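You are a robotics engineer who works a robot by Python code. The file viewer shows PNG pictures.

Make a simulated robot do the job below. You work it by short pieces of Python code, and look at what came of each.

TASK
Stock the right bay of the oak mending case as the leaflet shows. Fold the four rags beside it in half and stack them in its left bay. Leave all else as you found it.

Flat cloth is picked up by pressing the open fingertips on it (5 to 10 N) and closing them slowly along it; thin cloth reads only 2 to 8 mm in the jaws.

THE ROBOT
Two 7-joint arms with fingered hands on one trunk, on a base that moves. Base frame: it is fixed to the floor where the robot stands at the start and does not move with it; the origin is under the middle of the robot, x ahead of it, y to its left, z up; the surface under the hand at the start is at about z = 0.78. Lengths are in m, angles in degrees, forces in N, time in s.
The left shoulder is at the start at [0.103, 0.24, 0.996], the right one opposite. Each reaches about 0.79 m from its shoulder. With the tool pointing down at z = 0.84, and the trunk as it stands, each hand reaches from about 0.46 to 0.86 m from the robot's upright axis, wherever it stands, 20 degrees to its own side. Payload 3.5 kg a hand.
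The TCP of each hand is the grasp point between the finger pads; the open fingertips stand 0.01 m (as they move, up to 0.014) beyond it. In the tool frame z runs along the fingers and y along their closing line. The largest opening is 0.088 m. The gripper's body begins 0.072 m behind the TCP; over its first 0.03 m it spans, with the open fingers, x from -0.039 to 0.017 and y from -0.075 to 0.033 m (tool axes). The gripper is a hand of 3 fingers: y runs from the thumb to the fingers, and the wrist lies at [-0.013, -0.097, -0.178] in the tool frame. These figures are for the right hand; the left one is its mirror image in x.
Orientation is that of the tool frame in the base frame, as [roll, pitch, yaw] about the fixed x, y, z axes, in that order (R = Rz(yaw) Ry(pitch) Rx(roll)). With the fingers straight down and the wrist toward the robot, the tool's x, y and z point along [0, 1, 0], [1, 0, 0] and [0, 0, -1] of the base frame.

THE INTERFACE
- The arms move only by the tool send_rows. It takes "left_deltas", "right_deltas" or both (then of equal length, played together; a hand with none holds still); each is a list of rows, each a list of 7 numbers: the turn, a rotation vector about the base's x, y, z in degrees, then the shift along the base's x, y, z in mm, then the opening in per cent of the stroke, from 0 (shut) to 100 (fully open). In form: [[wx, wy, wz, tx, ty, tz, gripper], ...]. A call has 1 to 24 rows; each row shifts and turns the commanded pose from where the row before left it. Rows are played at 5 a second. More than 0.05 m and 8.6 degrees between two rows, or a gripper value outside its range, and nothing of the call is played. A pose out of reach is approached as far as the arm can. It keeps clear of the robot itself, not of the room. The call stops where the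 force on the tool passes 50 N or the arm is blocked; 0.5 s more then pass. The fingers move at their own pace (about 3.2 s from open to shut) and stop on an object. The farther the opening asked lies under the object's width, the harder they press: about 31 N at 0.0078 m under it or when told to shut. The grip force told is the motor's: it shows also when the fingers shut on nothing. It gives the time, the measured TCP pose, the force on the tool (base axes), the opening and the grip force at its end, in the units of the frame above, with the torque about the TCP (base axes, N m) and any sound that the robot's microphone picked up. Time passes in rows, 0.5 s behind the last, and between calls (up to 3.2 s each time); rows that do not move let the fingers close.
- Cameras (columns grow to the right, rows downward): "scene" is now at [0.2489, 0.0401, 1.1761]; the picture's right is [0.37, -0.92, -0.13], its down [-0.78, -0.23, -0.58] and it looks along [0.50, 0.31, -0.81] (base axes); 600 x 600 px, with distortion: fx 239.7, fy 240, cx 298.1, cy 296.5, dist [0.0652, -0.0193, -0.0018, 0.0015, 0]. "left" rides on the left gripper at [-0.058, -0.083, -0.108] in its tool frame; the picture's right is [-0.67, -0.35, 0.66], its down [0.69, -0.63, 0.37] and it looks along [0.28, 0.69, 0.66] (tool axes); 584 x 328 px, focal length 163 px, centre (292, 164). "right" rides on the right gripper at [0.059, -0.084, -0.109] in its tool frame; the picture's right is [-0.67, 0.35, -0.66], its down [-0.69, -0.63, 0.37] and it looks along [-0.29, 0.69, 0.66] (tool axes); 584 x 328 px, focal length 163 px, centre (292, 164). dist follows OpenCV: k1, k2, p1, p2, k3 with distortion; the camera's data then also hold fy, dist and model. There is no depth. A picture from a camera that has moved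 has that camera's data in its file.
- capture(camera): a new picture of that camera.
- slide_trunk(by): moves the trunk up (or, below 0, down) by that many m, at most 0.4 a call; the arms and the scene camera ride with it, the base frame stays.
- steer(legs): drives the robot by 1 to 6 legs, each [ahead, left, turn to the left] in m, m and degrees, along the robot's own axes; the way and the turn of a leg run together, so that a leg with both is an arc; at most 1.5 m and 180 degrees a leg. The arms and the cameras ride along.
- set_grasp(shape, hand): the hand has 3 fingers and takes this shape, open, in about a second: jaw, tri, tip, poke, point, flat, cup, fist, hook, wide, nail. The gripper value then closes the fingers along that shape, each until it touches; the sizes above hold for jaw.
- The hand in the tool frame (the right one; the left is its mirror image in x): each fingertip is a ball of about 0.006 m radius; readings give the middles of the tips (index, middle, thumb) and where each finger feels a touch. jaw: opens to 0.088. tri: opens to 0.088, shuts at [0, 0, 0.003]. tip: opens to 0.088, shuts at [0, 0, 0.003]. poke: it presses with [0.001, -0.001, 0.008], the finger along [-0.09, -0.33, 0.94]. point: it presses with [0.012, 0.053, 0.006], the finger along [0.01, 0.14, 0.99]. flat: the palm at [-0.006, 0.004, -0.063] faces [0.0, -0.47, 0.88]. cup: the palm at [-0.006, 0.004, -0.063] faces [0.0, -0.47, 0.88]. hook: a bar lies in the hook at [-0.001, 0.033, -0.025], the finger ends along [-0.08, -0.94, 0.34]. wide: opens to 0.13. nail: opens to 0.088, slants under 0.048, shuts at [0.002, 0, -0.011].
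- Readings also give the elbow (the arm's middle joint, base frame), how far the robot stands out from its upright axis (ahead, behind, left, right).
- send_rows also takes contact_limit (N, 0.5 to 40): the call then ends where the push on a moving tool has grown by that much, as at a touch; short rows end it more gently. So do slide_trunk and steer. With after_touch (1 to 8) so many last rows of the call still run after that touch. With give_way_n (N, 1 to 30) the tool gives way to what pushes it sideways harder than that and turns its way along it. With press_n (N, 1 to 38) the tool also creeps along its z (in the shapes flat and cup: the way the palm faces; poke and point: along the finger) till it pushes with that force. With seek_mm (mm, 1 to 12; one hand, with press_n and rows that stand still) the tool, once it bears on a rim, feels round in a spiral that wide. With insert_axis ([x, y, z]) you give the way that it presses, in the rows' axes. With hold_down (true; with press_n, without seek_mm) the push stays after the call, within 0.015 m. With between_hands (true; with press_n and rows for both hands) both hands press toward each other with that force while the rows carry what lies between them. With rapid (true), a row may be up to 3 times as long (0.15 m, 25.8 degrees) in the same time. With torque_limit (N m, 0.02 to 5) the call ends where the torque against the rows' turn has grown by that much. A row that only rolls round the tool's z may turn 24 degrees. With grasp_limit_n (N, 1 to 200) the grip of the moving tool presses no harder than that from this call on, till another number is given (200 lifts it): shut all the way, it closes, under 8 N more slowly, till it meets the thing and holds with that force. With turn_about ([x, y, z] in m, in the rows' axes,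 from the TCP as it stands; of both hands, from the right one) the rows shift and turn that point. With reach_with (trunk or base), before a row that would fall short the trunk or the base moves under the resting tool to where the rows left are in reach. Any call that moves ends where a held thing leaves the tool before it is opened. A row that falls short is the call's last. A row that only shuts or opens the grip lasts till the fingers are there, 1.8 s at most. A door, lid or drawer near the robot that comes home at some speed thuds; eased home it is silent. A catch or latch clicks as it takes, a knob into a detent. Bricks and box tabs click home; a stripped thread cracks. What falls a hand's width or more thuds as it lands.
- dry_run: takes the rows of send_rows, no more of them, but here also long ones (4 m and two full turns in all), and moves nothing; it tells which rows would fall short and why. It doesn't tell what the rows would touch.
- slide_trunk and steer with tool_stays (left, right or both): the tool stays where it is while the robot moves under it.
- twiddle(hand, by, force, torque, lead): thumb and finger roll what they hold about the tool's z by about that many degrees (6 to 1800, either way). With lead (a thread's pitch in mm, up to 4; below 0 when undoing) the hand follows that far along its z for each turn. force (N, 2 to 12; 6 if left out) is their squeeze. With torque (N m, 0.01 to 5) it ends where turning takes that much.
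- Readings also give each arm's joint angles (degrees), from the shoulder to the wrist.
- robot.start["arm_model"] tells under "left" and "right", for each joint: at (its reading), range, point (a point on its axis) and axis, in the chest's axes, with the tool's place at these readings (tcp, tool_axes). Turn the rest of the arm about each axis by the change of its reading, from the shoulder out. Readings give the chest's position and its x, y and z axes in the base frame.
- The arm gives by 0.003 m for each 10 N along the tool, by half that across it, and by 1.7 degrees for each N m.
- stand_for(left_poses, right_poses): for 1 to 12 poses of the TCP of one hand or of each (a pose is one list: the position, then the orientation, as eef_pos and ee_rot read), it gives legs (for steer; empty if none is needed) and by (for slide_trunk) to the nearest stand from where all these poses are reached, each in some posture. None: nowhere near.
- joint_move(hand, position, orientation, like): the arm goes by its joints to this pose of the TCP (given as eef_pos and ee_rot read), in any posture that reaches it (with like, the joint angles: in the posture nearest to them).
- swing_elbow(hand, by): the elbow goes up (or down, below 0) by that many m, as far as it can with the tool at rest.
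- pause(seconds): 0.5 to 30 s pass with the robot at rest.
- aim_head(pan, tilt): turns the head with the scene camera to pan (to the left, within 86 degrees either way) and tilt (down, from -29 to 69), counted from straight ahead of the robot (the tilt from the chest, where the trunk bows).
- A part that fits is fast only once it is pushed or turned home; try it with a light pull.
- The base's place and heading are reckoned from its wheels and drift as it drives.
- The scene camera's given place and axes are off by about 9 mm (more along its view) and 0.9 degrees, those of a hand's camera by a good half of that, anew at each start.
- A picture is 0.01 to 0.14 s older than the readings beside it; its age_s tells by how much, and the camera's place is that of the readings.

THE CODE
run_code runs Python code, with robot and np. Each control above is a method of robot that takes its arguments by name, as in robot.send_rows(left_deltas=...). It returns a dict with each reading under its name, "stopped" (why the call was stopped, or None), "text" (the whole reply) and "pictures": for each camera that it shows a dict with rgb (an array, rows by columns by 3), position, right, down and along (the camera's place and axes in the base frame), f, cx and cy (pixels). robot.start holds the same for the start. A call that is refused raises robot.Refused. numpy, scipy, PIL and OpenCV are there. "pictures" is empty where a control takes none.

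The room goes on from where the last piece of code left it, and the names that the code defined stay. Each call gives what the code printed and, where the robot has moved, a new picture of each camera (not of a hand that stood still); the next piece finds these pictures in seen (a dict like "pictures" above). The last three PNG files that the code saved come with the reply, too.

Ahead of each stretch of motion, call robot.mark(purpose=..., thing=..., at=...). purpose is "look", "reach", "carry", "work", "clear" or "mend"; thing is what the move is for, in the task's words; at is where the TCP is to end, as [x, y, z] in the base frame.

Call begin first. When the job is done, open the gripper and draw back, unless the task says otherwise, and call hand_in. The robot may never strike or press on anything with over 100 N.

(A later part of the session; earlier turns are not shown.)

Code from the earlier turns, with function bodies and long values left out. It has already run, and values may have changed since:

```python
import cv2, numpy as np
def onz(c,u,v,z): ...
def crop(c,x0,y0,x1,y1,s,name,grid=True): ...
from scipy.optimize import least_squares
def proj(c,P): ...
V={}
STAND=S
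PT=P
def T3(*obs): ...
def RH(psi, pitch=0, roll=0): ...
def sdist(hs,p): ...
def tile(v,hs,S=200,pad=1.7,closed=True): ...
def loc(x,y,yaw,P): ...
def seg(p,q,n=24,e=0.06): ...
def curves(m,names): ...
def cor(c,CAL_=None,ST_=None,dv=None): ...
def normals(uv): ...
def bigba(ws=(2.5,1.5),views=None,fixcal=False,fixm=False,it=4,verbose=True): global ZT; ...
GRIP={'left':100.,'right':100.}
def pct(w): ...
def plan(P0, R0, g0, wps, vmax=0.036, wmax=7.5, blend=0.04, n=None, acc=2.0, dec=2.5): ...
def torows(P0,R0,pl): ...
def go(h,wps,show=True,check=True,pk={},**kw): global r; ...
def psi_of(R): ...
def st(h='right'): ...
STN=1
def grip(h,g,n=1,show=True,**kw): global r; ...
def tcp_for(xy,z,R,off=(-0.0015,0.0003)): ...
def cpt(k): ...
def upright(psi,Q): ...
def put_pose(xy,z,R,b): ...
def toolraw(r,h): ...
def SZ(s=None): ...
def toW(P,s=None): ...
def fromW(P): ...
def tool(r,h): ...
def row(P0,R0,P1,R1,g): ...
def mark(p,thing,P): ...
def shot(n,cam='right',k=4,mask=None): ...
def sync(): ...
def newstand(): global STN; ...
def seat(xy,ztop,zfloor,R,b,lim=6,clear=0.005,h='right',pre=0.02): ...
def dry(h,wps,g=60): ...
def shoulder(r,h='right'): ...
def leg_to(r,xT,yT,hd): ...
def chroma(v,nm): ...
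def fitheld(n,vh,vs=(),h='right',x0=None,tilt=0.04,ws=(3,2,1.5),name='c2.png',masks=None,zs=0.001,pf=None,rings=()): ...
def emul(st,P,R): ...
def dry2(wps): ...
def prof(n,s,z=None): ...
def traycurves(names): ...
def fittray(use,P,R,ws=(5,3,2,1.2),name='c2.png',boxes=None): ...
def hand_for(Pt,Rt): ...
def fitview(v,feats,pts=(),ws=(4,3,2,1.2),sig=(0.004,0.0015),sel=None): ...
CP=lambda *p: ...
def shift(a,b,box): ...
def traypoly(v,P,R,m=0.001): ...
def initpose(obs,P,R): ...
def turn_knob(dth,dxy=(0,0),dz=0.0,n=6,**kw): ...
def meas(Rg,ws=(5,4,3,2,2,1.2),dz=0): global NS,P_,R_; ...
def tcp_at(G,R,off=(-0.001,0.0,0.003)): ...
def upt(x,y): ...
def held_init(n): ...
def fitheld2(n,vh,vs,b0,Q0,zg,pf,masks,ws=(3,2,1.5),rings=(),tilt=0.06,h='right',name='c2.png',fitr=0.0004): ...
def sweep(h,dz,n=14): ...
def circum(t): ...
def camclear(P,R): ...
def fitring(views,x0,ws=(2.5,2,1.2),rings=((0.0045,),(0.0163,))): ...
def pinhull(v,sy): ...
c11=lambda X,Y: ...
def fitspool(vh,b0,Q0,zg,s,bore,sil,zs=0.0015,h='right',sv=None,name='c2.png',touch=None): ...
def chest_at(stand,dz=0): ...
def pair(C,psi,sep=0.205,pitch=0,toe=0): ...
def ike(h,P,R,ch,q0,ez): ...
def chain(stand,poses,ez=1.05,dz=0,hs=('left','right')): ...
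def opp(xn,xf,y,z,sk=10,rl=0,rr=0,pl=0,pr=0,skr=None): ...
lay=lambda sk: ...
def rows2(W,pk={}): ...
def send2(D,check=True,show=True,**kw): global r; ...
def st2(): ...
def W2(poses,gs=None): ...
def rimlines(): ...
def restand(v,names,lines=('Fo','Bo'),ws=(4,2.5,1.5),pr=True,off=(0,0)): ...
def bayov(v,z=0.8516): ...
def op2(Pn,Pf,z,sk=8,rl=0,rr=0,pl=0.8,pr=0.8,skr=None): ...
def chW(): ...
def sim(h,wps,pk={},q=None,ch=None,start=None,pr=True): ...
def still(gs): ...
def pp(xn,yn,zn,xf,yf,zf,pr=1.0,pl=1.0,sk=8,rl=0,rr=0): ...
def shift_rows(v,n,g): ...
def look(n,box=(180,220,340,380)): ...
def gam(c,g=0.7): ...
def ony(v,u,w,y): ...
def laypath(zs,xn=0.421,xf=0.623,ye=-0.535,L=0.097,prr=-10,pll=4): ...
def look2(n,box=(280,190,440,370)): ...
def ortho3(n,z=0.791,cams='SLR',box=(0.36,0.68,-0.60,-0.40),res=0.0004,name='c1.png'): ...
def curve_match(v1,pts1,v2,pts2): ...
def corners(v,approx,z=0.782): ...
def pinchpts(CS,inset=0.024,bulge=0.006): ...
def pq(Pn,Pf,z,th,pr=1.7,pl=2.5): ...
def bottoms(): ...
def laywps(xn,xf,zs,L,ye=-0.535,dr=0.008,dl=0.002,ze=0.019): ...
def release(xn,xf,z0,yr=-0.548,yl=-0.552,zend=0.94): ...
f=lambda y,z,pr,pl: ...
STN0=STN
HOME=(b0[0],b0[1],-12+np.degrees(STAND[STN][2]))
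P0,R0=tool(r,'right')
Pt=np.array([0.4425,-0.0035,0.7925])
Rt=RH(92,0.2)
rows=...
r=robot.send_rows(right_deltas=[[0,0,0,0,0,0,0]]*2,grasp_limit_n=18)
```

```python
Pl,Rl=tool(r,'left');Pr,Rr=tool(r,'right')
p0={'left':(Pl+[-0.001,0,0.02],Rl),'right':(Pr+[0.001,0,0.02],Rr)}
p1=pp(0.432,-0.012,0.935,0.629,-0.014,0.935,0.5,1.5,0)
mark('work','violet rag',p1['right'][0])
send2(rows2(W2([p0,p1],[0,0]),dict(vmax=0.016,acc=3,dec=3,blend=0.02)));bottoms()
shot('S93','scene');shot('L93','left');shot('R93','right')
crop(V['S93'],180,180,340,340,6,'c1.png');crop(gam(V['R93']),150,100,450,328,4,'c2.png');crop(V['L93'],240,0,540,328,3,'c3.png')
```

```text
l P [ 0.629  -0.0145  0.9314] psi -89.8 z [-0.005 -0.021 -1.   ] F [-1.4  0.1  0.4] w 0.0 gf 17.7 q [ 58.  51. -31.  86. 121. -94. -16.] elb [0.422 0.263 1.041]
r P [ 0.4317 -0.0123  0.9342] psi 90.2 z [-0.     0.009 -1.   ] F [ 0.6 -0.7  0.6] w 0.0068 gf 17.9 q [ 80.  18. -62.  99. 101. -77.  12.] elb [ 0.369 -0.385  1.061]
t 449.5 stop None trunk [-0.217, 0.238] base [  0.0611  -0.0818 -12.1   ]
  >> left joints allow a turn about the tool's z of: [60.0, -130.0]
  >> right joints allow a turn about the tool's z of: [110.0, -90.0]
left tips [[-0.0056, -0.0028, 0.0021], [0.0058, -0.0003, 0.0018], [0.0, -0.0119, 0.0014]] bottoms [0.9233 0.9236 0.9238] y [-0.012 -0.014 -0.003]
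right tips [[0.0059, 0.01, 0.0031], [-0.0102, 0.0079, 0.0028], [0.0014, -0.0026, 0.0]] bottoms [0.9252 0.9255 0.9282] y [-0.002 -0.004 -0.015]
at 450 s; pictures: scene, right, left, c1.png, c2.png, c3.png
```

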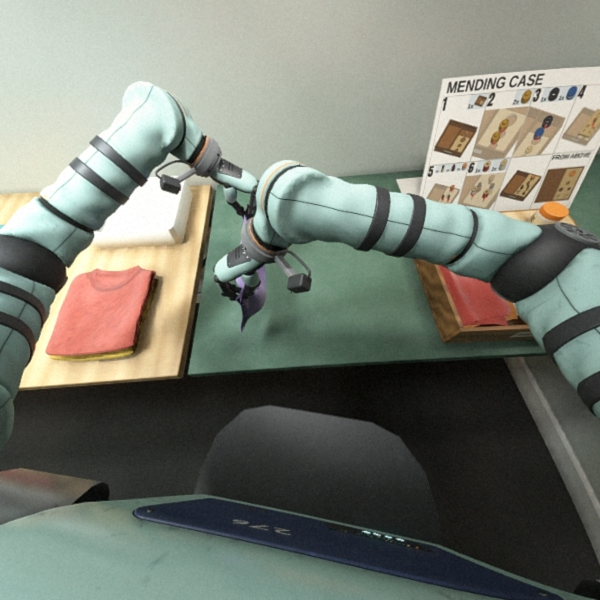

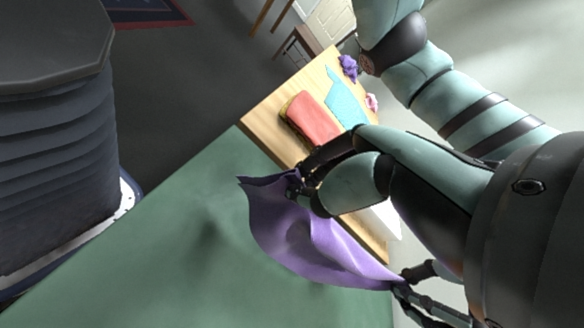

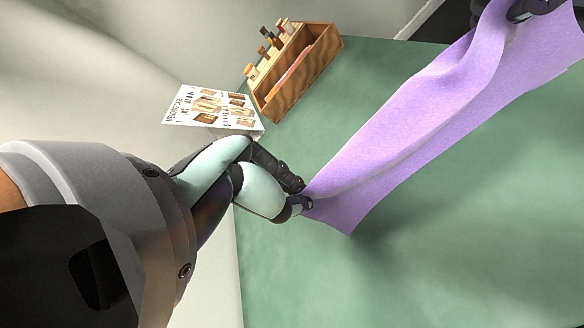

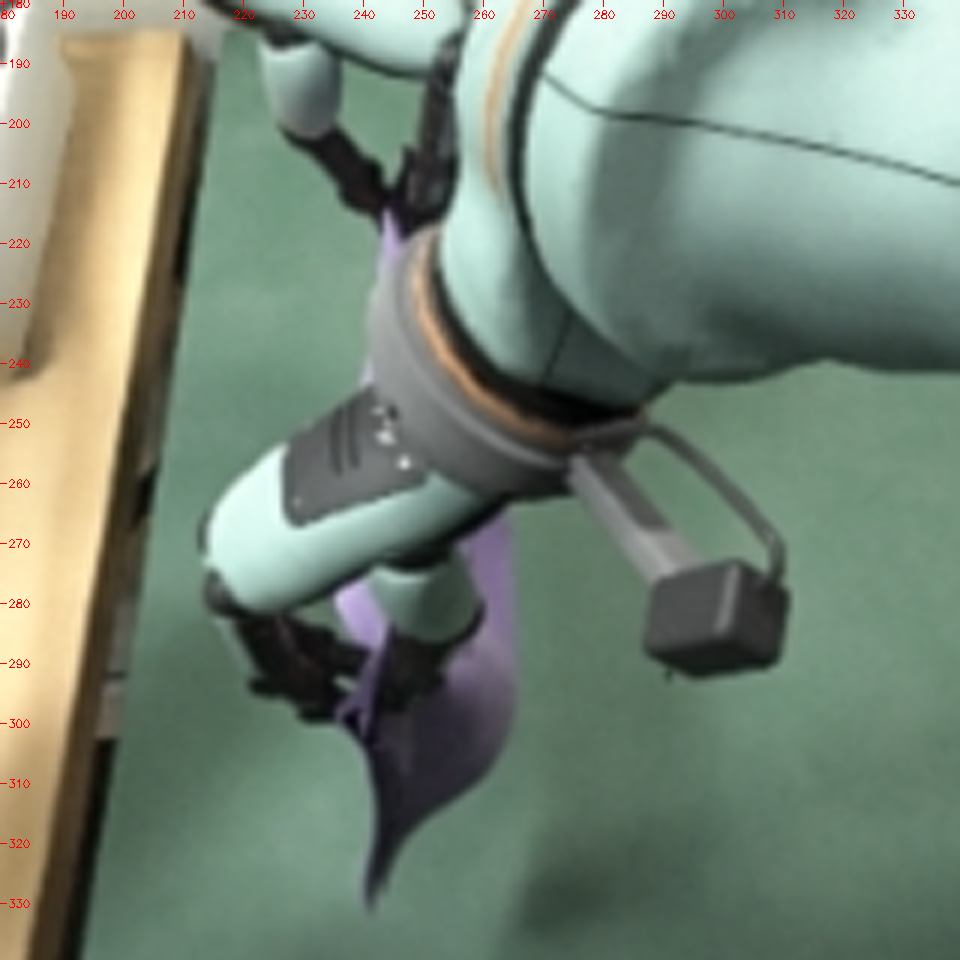

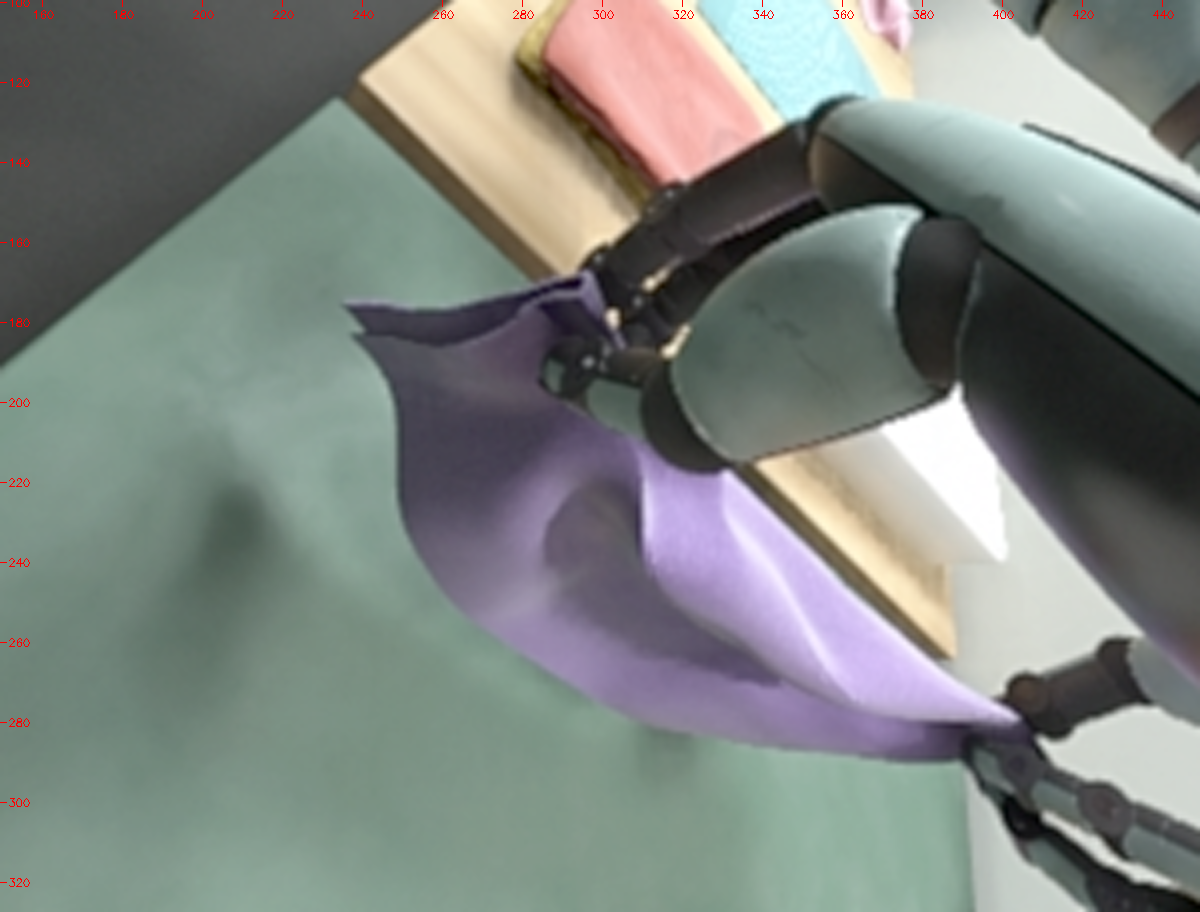

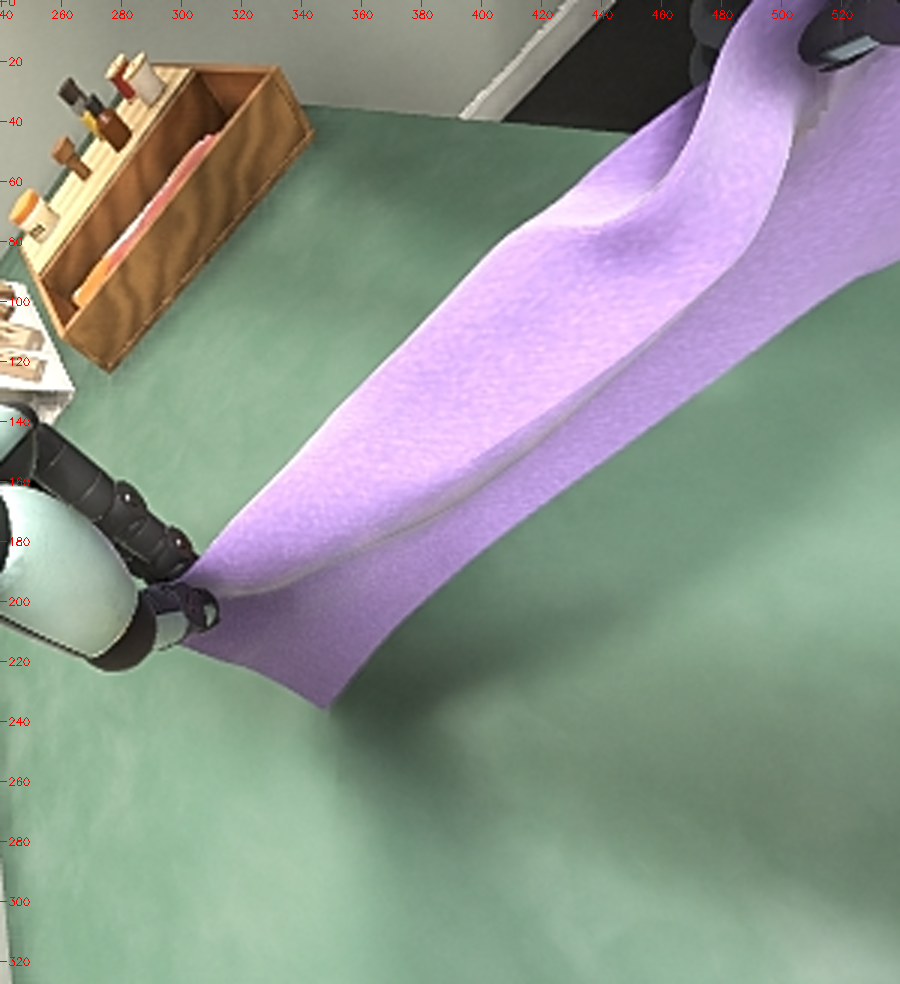

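```python
try:
    print(T3([('S93',(241.2,331.5)),('R93',(235.5,175.5))]));print(T3([('S93',(241.2,331.5)),('R93',(238,183.5))]))
except Exception as e: print(e)
c=cor('L93')
for z in (0.81,0.82,0.83,0.84): print(z,onz(c,349,236,z).round(3))
c=cor('R93')
for z in (0.81,0.82,0.83,0.84): print(z,onz(c,235.5,175.5,z).round(3),onz(c,238,183.5,z).round(3),onz(c,252,230,z).round(3),onz(c,310,280,z).round(3),onz(c,385,289,z).round(3))
c=cor('S93')
for z in (0.81,0.82,0.83,0.84): print(z,onz(c,241.2,331.5,z).round(3),onz(c,265,297,z).round(3),onz(c,264,268,z).round(3))
```

```text
tuple indices must be integers or slices, not str
0.81 [0.65  0.006 0.81 ]
0.82 [0.647 0.009 0.82 ]
0.83 [0.643 0.012 0.83 ]
0.84 [0.64  0.015 0.84 ]
0.81 [0.398 0.035 0.81 ] [0.409 0.027 0.81 ] [ 0.466 -0.015  0.81 ] [ 0.599 -0.023  0.81 ] [0.854 0.064 0.81 ]
0.82 [0.397 0.029 0.82 ] [0.407 0.022 0.82 ] [ 0.462 -0.019  0.82 ] [ 0.589 -0.026  0.82 ] [0.832 0.057 0.82 ]
0.83 [0.396 0.023 0.83 ] [0.405 0.016 0.83 ] [ 0.458 -0.022  0.83 ] [ 0.579 -0.029  0.83 ] [0.811 0.049 0.83 ]
0.84 [0.395 0.017 0.84 ] [0.404 0.01  0.84 ] [ 0.453 -0.026  0.84 ] [ 0.569 -0.033  0.84 ] [0.79  0.042 0.84 ]
0.81 [0.41  0.021 0.81 ] [ 0.493 -0.029  0.81 ] [ 0.576 -0.025  0.81 ]
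0.82 [0.406 0.019 0.82 ] [ 0.487 -0.031  0.82 ] [ 0.569 -0.027  0.82 ]
0.83 [0.402 0.016 0.83 ] [ 0.482 -0.032  0.83 ] [ 0.562 -0.028  0.83 ]
0.84 [0.398 0.013 0.84 ] [ 0.476 -0.034  0.84 ] [ 0.554 -0.03   0.84 ]
at 450 s; pictures: none, as the robot has not moved
```

```python
print(T3(('S85',(327,334)),('R85',(196,234))),T3(('S85',(377,333)),('L85',(397,65))))
STNv=STN;STN=STN0
lg=leg_to(r,*HOME);print(lg)
mark('carry','violet rag',np.array([0.44,-0.28,0.934]))
r=robot.steer(legs=[lg]);newstand();st2();print(STAND[STN])
shot('S94','scene');shot('L94','left');shot('R94','right')
def over(v,box,name,names=('cFL','cFLb','cBL','cBR','cFR','dv','lTL','lTR','lBR')):
    c=cor(v)
    for n in names: print(n,PT[n].round(3),proj(c,PT[n])[0].round(1))
over('S94',None,None)
crop(V['S94'],290,190,520,370,5,'c1.png')
```

```text
(array([ 0.4048, -0.4289,  0.7966]), np.float64(0.1)) (array([ 0.3979, -0.5354,  0.8018]), np.float64(0.1))
[0.05611257618196043, -0.26061559207952634, 0.09999999999999964]
l P [ 0.6385 -0.276   0.9314] psi -90.5 z [-0.005 -0.021 -1.   ] F [-0.2 -2.1  1. ] w 0.0 gf 18.4 q [ 58.  51. -31.  86. 121. -94. -16.] elb [0.435 0.003 1.041]
r P [ 0.4414 -0.2716  0.9341] psi 89.2 z [ 0.     0.007 -1.   ] F [0.6 0.2 0.6] w 0.0068 gf 18.3 q [ 80.  18. -62.  99. 101. -77.  12.] elb [ 0.375 -0.643  1.062]
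t 452.8 stop None trunk [-0.217, 0.238] base [  0.0677  -0.3485 -11.8   ]
[-0.0012 -0.0022 -0.0015]
cFL [ 0.371 -0.41   0.849] [323.5 342.3]
cFLb [ 0.372 -0.411  0.783] [321.8 351.5]
cBL [ 0.672 -0.412  0.851] [311.2 227. ]
cBR [ 0.668 -0.752  0.854] [449.7 216.7]
cFR [ 0.369 -0.753  0.851] [507.9 331.9]
dv [ 0.663 -0.587  0.852] [381.7 224.5]
lTL [ 0.877 -0.444  1.045] [320.  89.]
lTR [ 0.879 -0.863  1.046] [516.9  70.6]
lBR [ 0.728 -0.864  0.785] [470.3 217.1]
at 454 s; pictures: scene, right, left, c1.png
```

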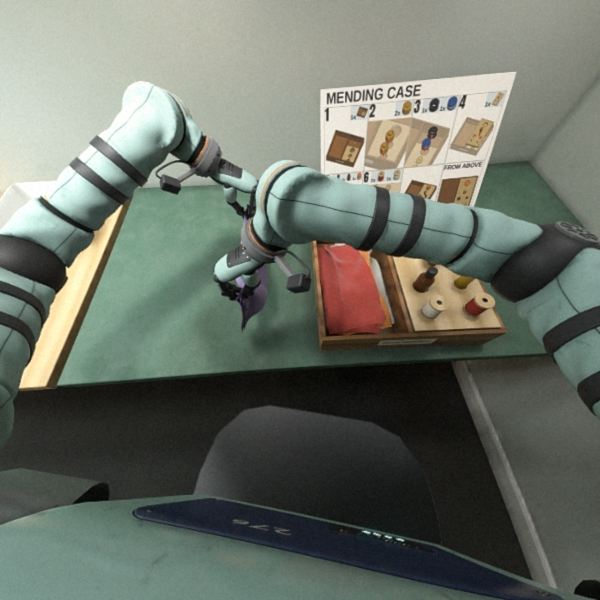

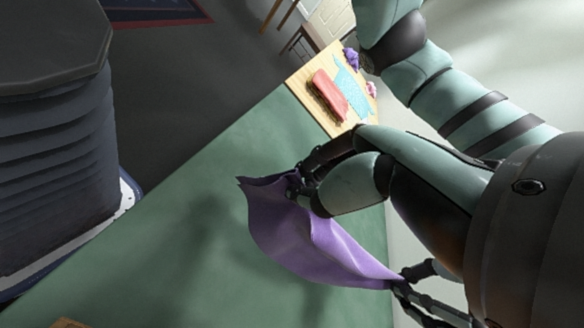

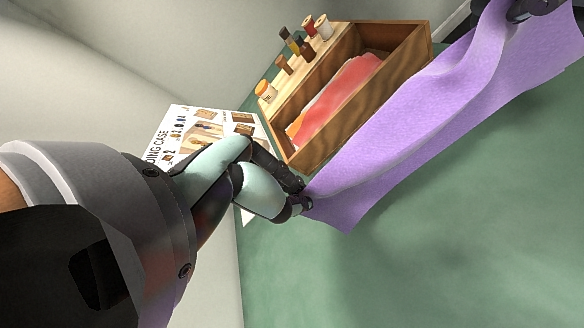

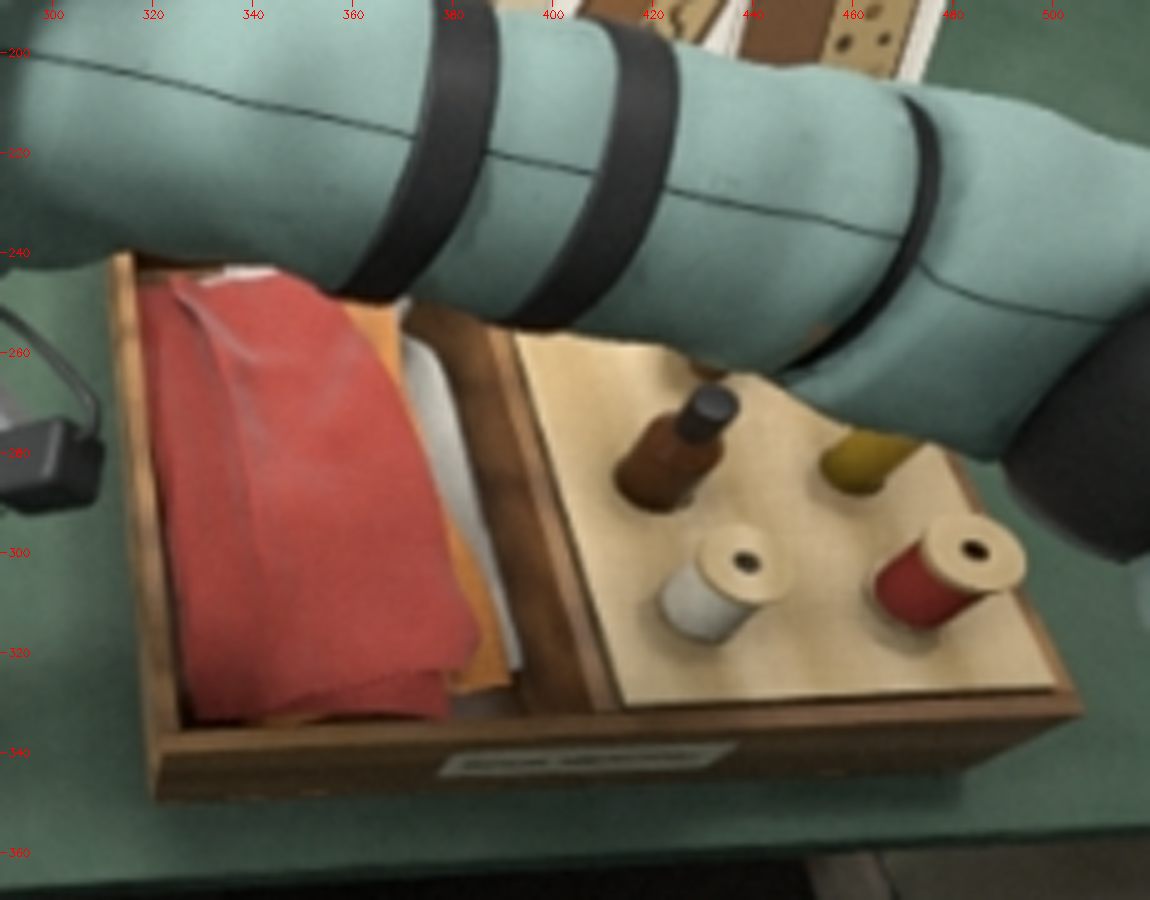

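```python
def restand2(v0,v1,pts):
    g0=cv2.cvtColor(V[v0]['rgb'],cv2.COLOR_RGB2GRAY);g1=cv2.cvtColor(V[v1]['rgb'],cv2.COLOR_RGB2GRAY);c0=cor(v0)
    U=np.float32([proj(c0,P)[0] for P in pts])
    U1,stt,err=cv2.calcOpticalFlowPyrLK(g0,g1,U.reshape(-1,1,2),None,winSize=(15,15),maxLevel=1);U1=U1.reshape(-1,2)
    s=V[v1]['stand']
    f=lambda x:np.concatenate([proj(cor(v1,None,{s:x}),P)[0]-u for P,u in zip(pts,U1)])
    x=least_squares(f,STAND[s],loss='soft_l1',f_scale=0.3,x_scale=1e-3).x
    print((U1-U).round(1).tolist());print(STAND[s].round(4),'->',x.round(4),f(x).round(1));STAND[s]=x;sync()
c0=cor('S85')
pts=[PT['cFL'],PT['cFLb'],PT['cFR'],PT['lTL'],PT['lTR'],onz(c0,412,331,0.852),onz(c0,437,302,0.895),onz(c0,483,299,0.895),onz(c0,56,386,0.78),onz(c0,377,344,0.82)]
restand2('S85','S94',pts);st2()
xn,xf=0.425,0.627
f=lambda y,z,pr,pl:pp(xn,y+0.004,z,xf,y-0.004,z,pr,pl,0)
LP=[f(-0.37,0.948,-1,1),f(-0.445,0.935,-3,1),f(-0.495,0.885,-7,3),f(-0.533,0.832,-10,4)]
D=rows2(W2(LP,[0]*4),dict(vmax=0.016,acc=3,dec=4,blend=0.03));print(len(D['left_deltas']))
print(robot.dry_run(**D)['text'])
sim('right',[p['right'] for p in LP]);sim('left',[p['left'] for p in LP]);
print(T3(('S94',(324,245)),('L85',(327,180))))
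```

```text
[[2.0999999046325684, -0.20000000298023224], [1.399999976158142, 1.399999976158142], [2.5, -0.10000000149011612], [2.200000047683716, -0.20000000298023224], [2.0, 0.0], [2.299999952316284, -0.30000001192092896], [2.5, -0.20000000298023224], [2.4000000953674316, -0.30000001192092896], [2.0, -0.30000001192092896], [2.299999952316284, -0.4000000059604645]]
[-0.0012 -0.0022 -0.0015] -> [-0.0022 -0.0008 -0.0041] [ 0.1 -0.   0.6 -1.6 -0.1 -0.1 -0.1 -0.1  0.1 -0.2 -0.   0.2 -0.1  0.1  0.1  0.1 -0.   0.  -0.2  0.2]
l P [ 0.6377 -0.2761  0.9314] psi -90.6 z [-0.005 -0.021 -1.   ] F [-0.2 -2.1  1. ] w 0.0 gf 18.4 q [ 58.  51. -31.  86. 121. -94. -16.] elb [0.435 0.004 1.041]
r P [ 0.4406 -0.2712  0.9341] psi 89.1 z [ 0.     0.007 -1.   ] F [0.6 0.2 0.6] w 0.0068 gf 18.3 q [ 80.  18. -62.  99. 101. -77.  12.] elb [ 0.373 -0.643  1.062]
t 452.8 stop None trunk [-0.217, 0.238] base [  0.0677  -0.3485 -11.8   ]
23
every row is in reach
left fingertips at the last pose, as now bent (base frame): [[0.778, -0.259, 0.83], [0.79, -0.257, 0.831], [0.78, -0.248, 0.831]]
right fingertips at the last pose, as now bent (base frame): [[0.585, -0.323, 0.827], [0.6, -0.318, 0.828], [0.593, -0.332, 0.832]]
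r [ 0.434 -0.312  0.94 ] [ 79.  24. -61. 105. 104. -78.  11.] elb [ 0.366 -0.679  1.063] wr [ 0.446 -0.408  1.118] 0.0000
r [ 0.425 -0.412  0.94 ] [ 73.  41. -57. 115. 112. -81.   5.] elb [ 0.327 -0.761  1.068] wr [ 0.438 -0.502  1.121] 0.0000
r [ 0.425 -0.491  0.883] [ 64.  50. -57. 116. 111. -83.  -5.] elb [ 0.282 -0.805  1.049] wr [ 0.438 -0.565  1.072] 0.0000
r [ 0.425 -0.529  0.832] [ 58.  52. -58. 113. 107. -82. -13.] elb [ 0.257 -0.817  1.029] wr [ 0.438 -0.594  1.024] 0.0000
r [ 0.425 -0.529  0.832] [ 58.  52. -58. 113. 107. -82. -13.] elb [ 0.257 -0.817  1.029] wr [ 0.438 -0.594  1.024] 0.0000
l [ 0.633 -0.318  0.938] [ 61.  47. -34.  85. 118. -93. -12.] elb [ 0.448 -0.023  1.041] wr [ 0.647 -0.217  1.114] 0.0000
l [ 0.627 -0.418  0.94 ] [ 69.  34. -39.  78. 109. -89.  -6.] elb [ 0.469 -0.099  1.045] wr [ 0.64  -0.318  1.116] 0.0000
l [ 0.627 -0.498  0.884] [ 71.  20. -42.  63. 100. -79. -15.] elb [ 0.46  -0.17   1.024] wr [ 0.64  -0.392  1.056] 0.0000
l [ 0.627 -0.537  0.832] [ 71.  11. -42.  48.  96. -71. -26.] elb [ 0.445 -0.217  1.015] wr [ 0.64  -0.428  1.003] 0.0000
l [ 0.627 -0.537  0.832] [ 71.  11. -42.  48.  96. -71. -26.] elb [ 0.445 -0.217  1.015] wr [ 0.64  -0.428  1.003] 0.0000
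(array([ 0.623 , -0.4385,  0.8337]), np.float64(1.5))
at 454 s; pictures: scene
```

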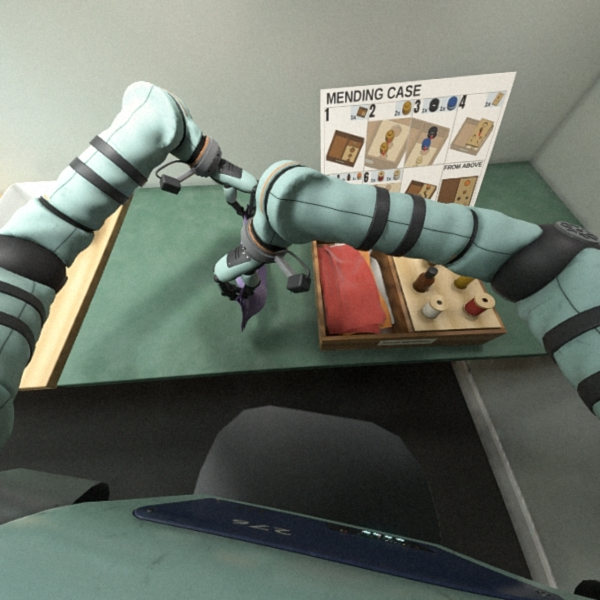

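```python
mark('carry','violet rag',LP[-1]['right'][0]); send2(D)
look2(95)
```

```text
l P [ 0.6263 -0.5374  0.833 ] psi -90.0 z [ 0.002 -0.07  -0.998] F [-0.7 -0.4 -1.4] w 0.0 gf 17.7 q [ 71.  12. -42.  50.  95. -71. -24.] elb [ 0.446 -0.211  1.014]
r P [ 0.4241 -0.5294  0.8316] psi 90.1 z [-0.003 -0.17  -0.985] F [-0.4 -0.7  2.8] w 0.0065 gf 17.9 q [ 58.  52. -59. 114. 107. -81. -13.] elb [ 0.256 -0.818  1.033]
t 459.1 stop None trunk [-0.217, 0.238] base [  0.0676  -0.3485 -11.8   ]
  >> left joints allow a turn about the tool's z of: [20.0, -130.0]
  >> right joints allow a turn about the tool's z of: [140.0, -230.0]
at 459 s; pictures: scene, right, left, c1.png, c2.png, c3.png
```

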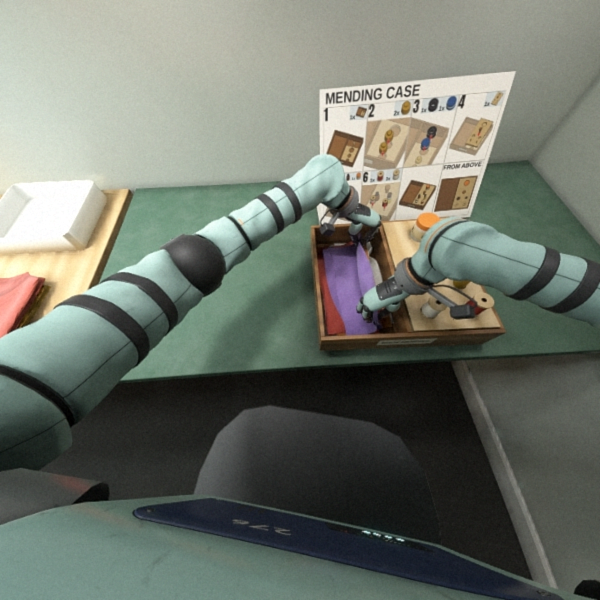

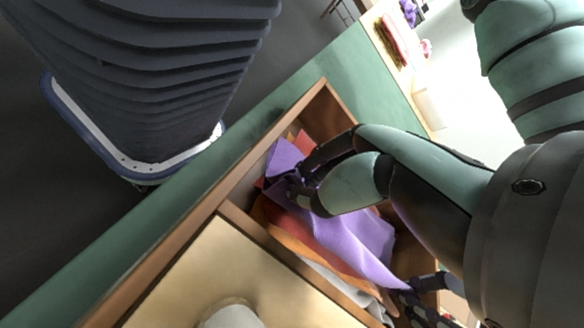

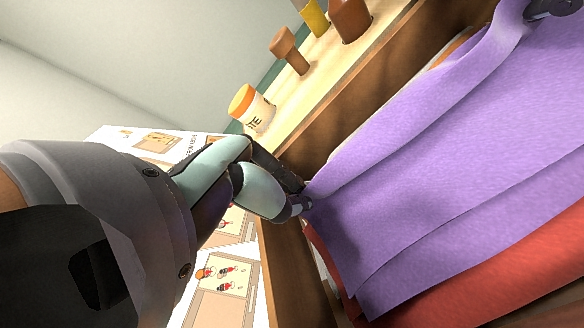

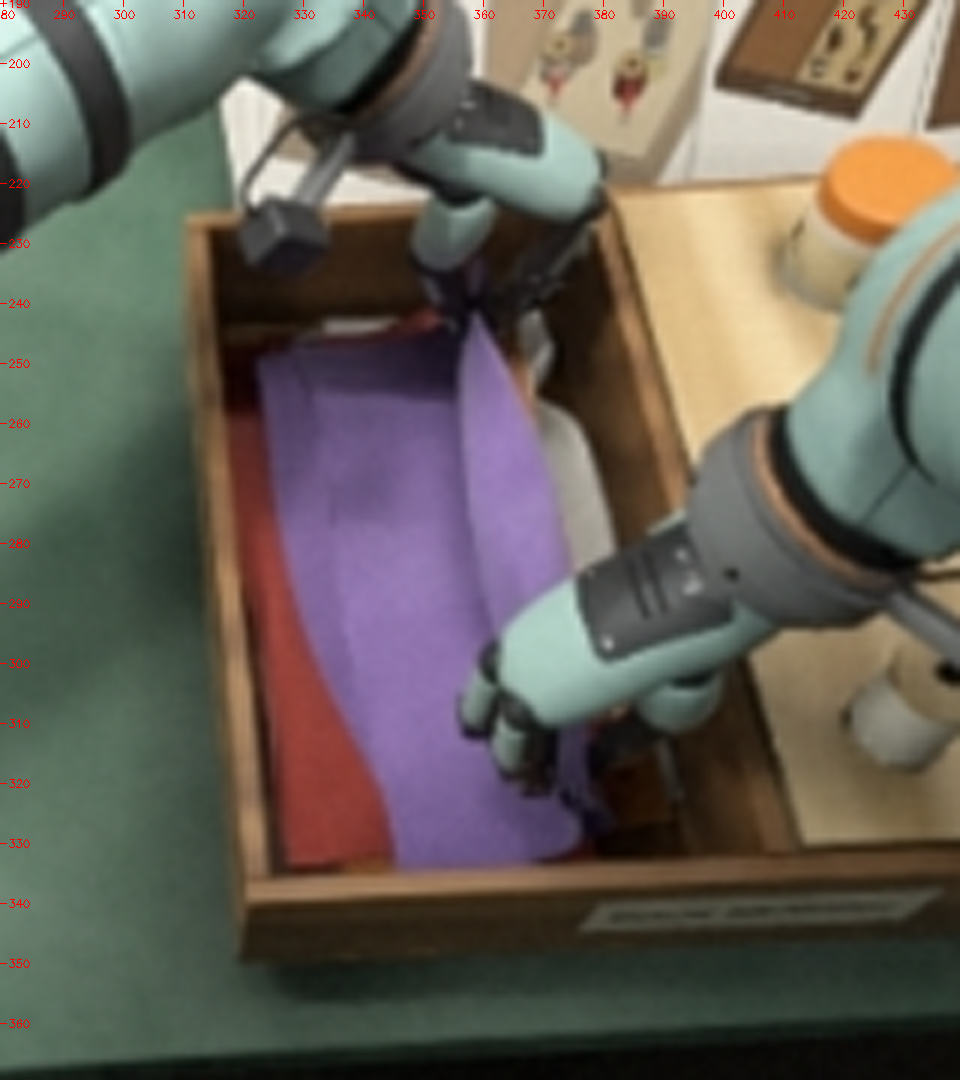

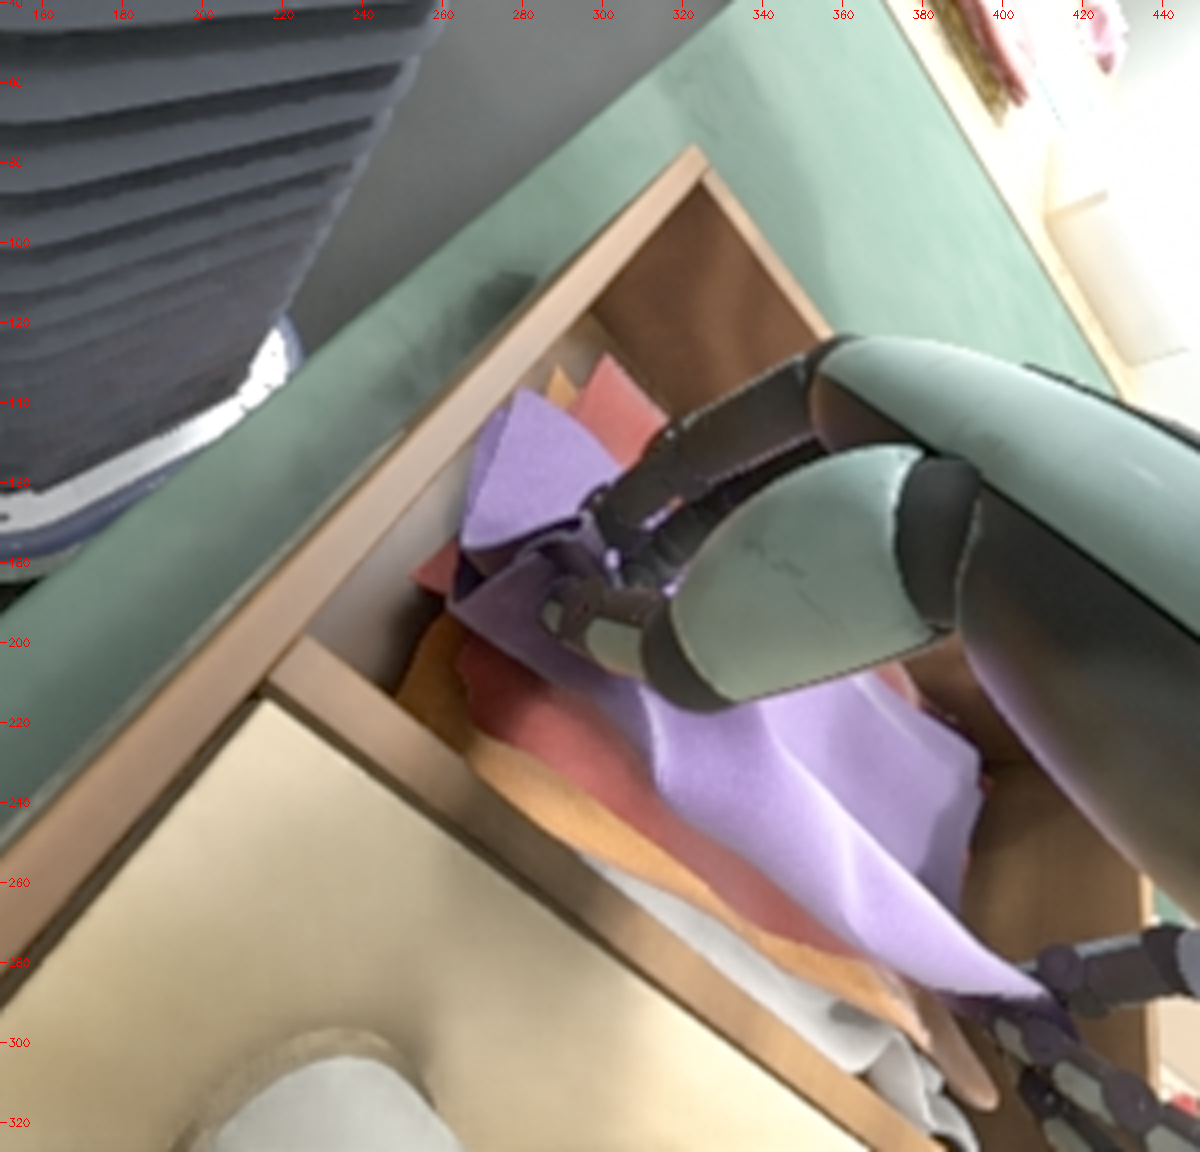

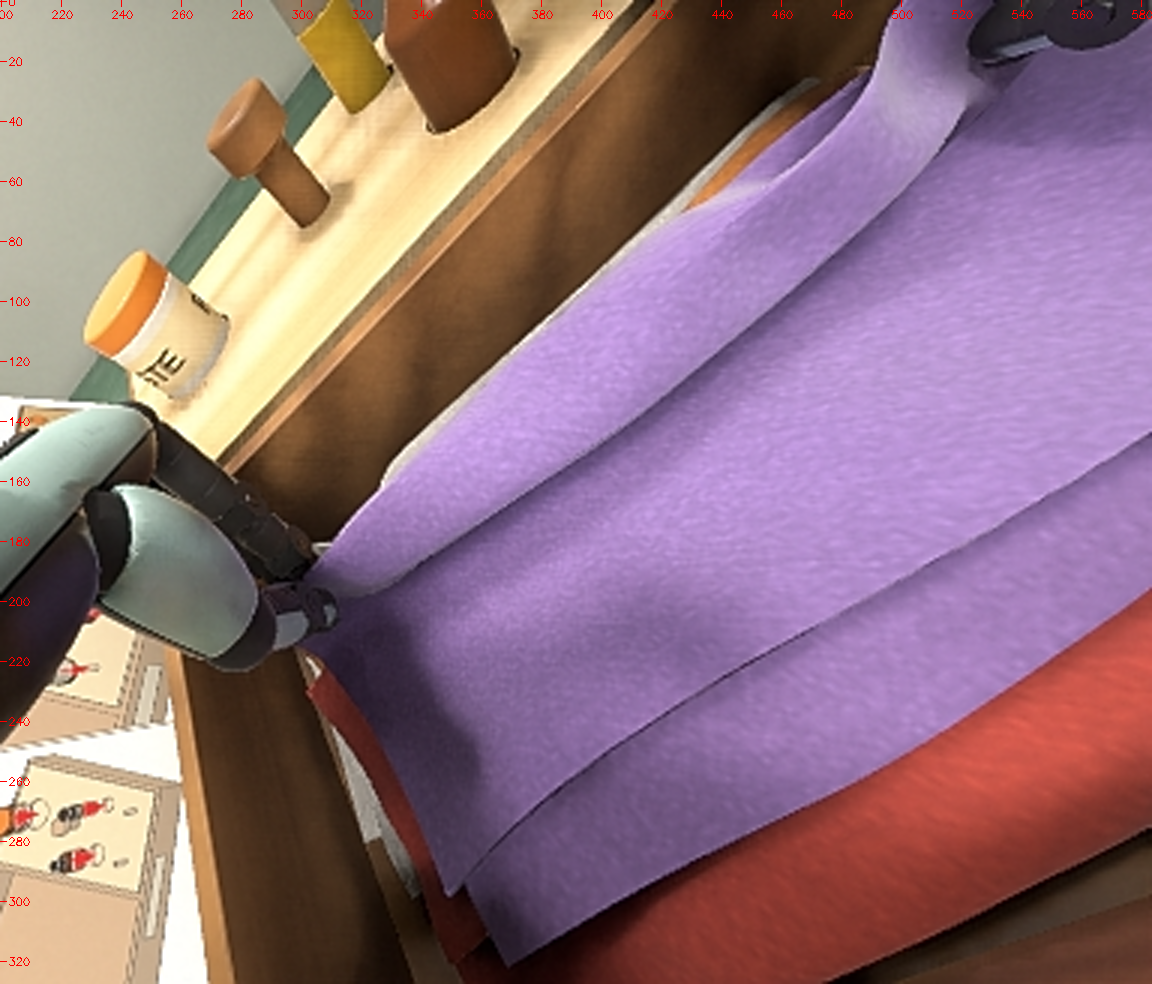

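```python
ortho3(95,0.806,'SLR',(0.36,0.68,-0.60,-0.40),0.0005)
print(T3(('S95',(322.3,248.5)),('L95',(369.5,322))),T3(('S95',(328,248)),('L95',(350,298))))
c=cor('R95');print([onz(c,*u,0.803).round(3) for u in [(279,136.5),(271,146),(262,190),(265,176)]])
bottoms()
```

```text
(array([ 0.6283, -0.4398,  0.817 ]), np.float64(1.9)) (array([ 0.6394, -0.4558,  0.8045]), np.float64(0.4))
[array([ 0.387, -0.474,  0.803]), array([ 0.387, -0.492,  0.803]), array([ 0.408, -0.537,  0.803]), array([ 0.402, -0.523,  0.803])]
left tips [[-0.0056, -0.0028, 0.0021], [0.0058, -0.0003, 0.0018], [0.0, -0.0119, 0.0014]] bottoms [0.8247 0.8252 0.8248] y [-0.535 -0.537 -0.526]
right tips [[0.0059, 0.01, 0.0031], [-0.0102, 0.0079, 0.0028], [0.0014, -0.0026, 0.0]] bottoms [0.8209 0.8215 0.826 ] y [-0.52  -0.522 -0.532]
at 459 s; pictures: c1.png
```

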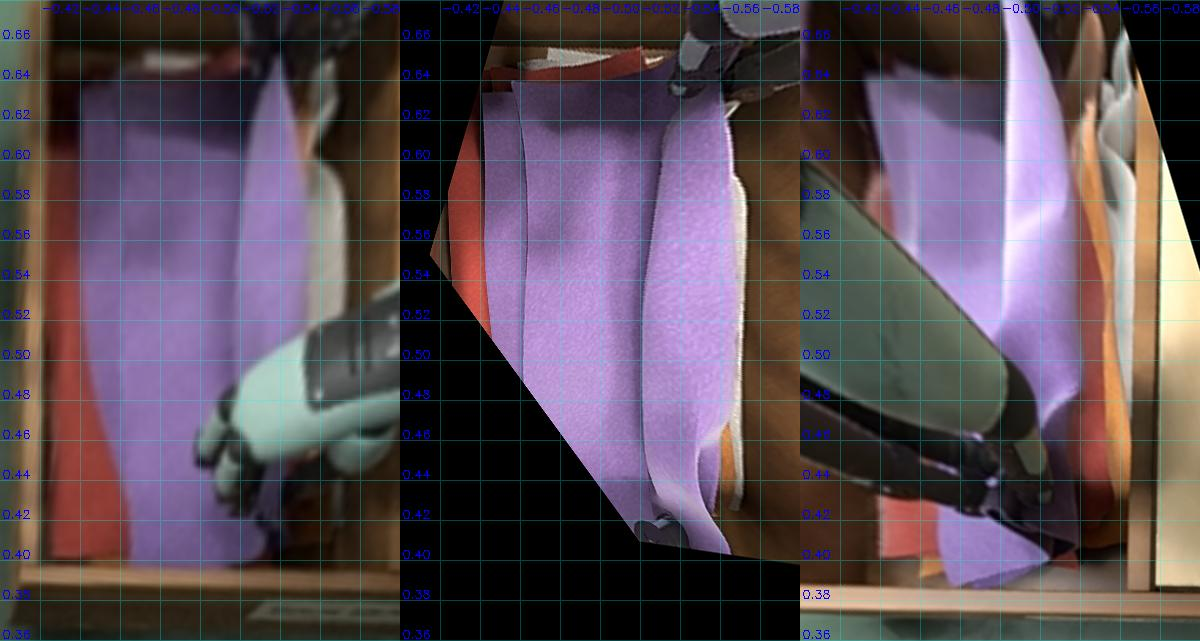

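```python
UP=[pp(xn,-0.50,0.878,xf,-0.51,0.875,-7,3,0),pp(xn,-0.458,0.918,xf,-0.475,0.908,-3,1,0)]
mark('mend','violet rag',UP[-1]['right'][0]); send2(rows2(W2(UP,[0]*2),dict(vmax=0.016,acc=2,dec=3,blend=0.03)))
look2(96)
```

```text
l P [ 0.6276 -0.4749  0.9076] psi -89.8 z [ 0.    -0.014 -1.   ] F [-1.1  0.8  0. ] w 0.0 gf 18.0 q [ 71.  25. -42.  70. 102. -84.  -8.] elb [ 0.467 -0.148  1.036]
r P [ 0.426  -0.4576  0.9181] psi 90.0 z [-0.    -0.056 -0.998] F [ 0.6 -1.7  0.8] w 0.0068 gf 18.5 q [ 68.  47. -56. 117. 113. -82.  -1.] elb [ 0.299 -0.793  1.061]
t 462.1 stop None trunk [-0.217, 0.238] base [  0.0676  -0.3485 -11.8   ]
  >> left joints allow a turn about the tool's z of: [40.0, -140.0]
  >> right joints allow a turn about the tool's z of: [110.0, -90.0]
at 463 s; pictures: scene, right, left, c1.png, c2.png, c3.png
```

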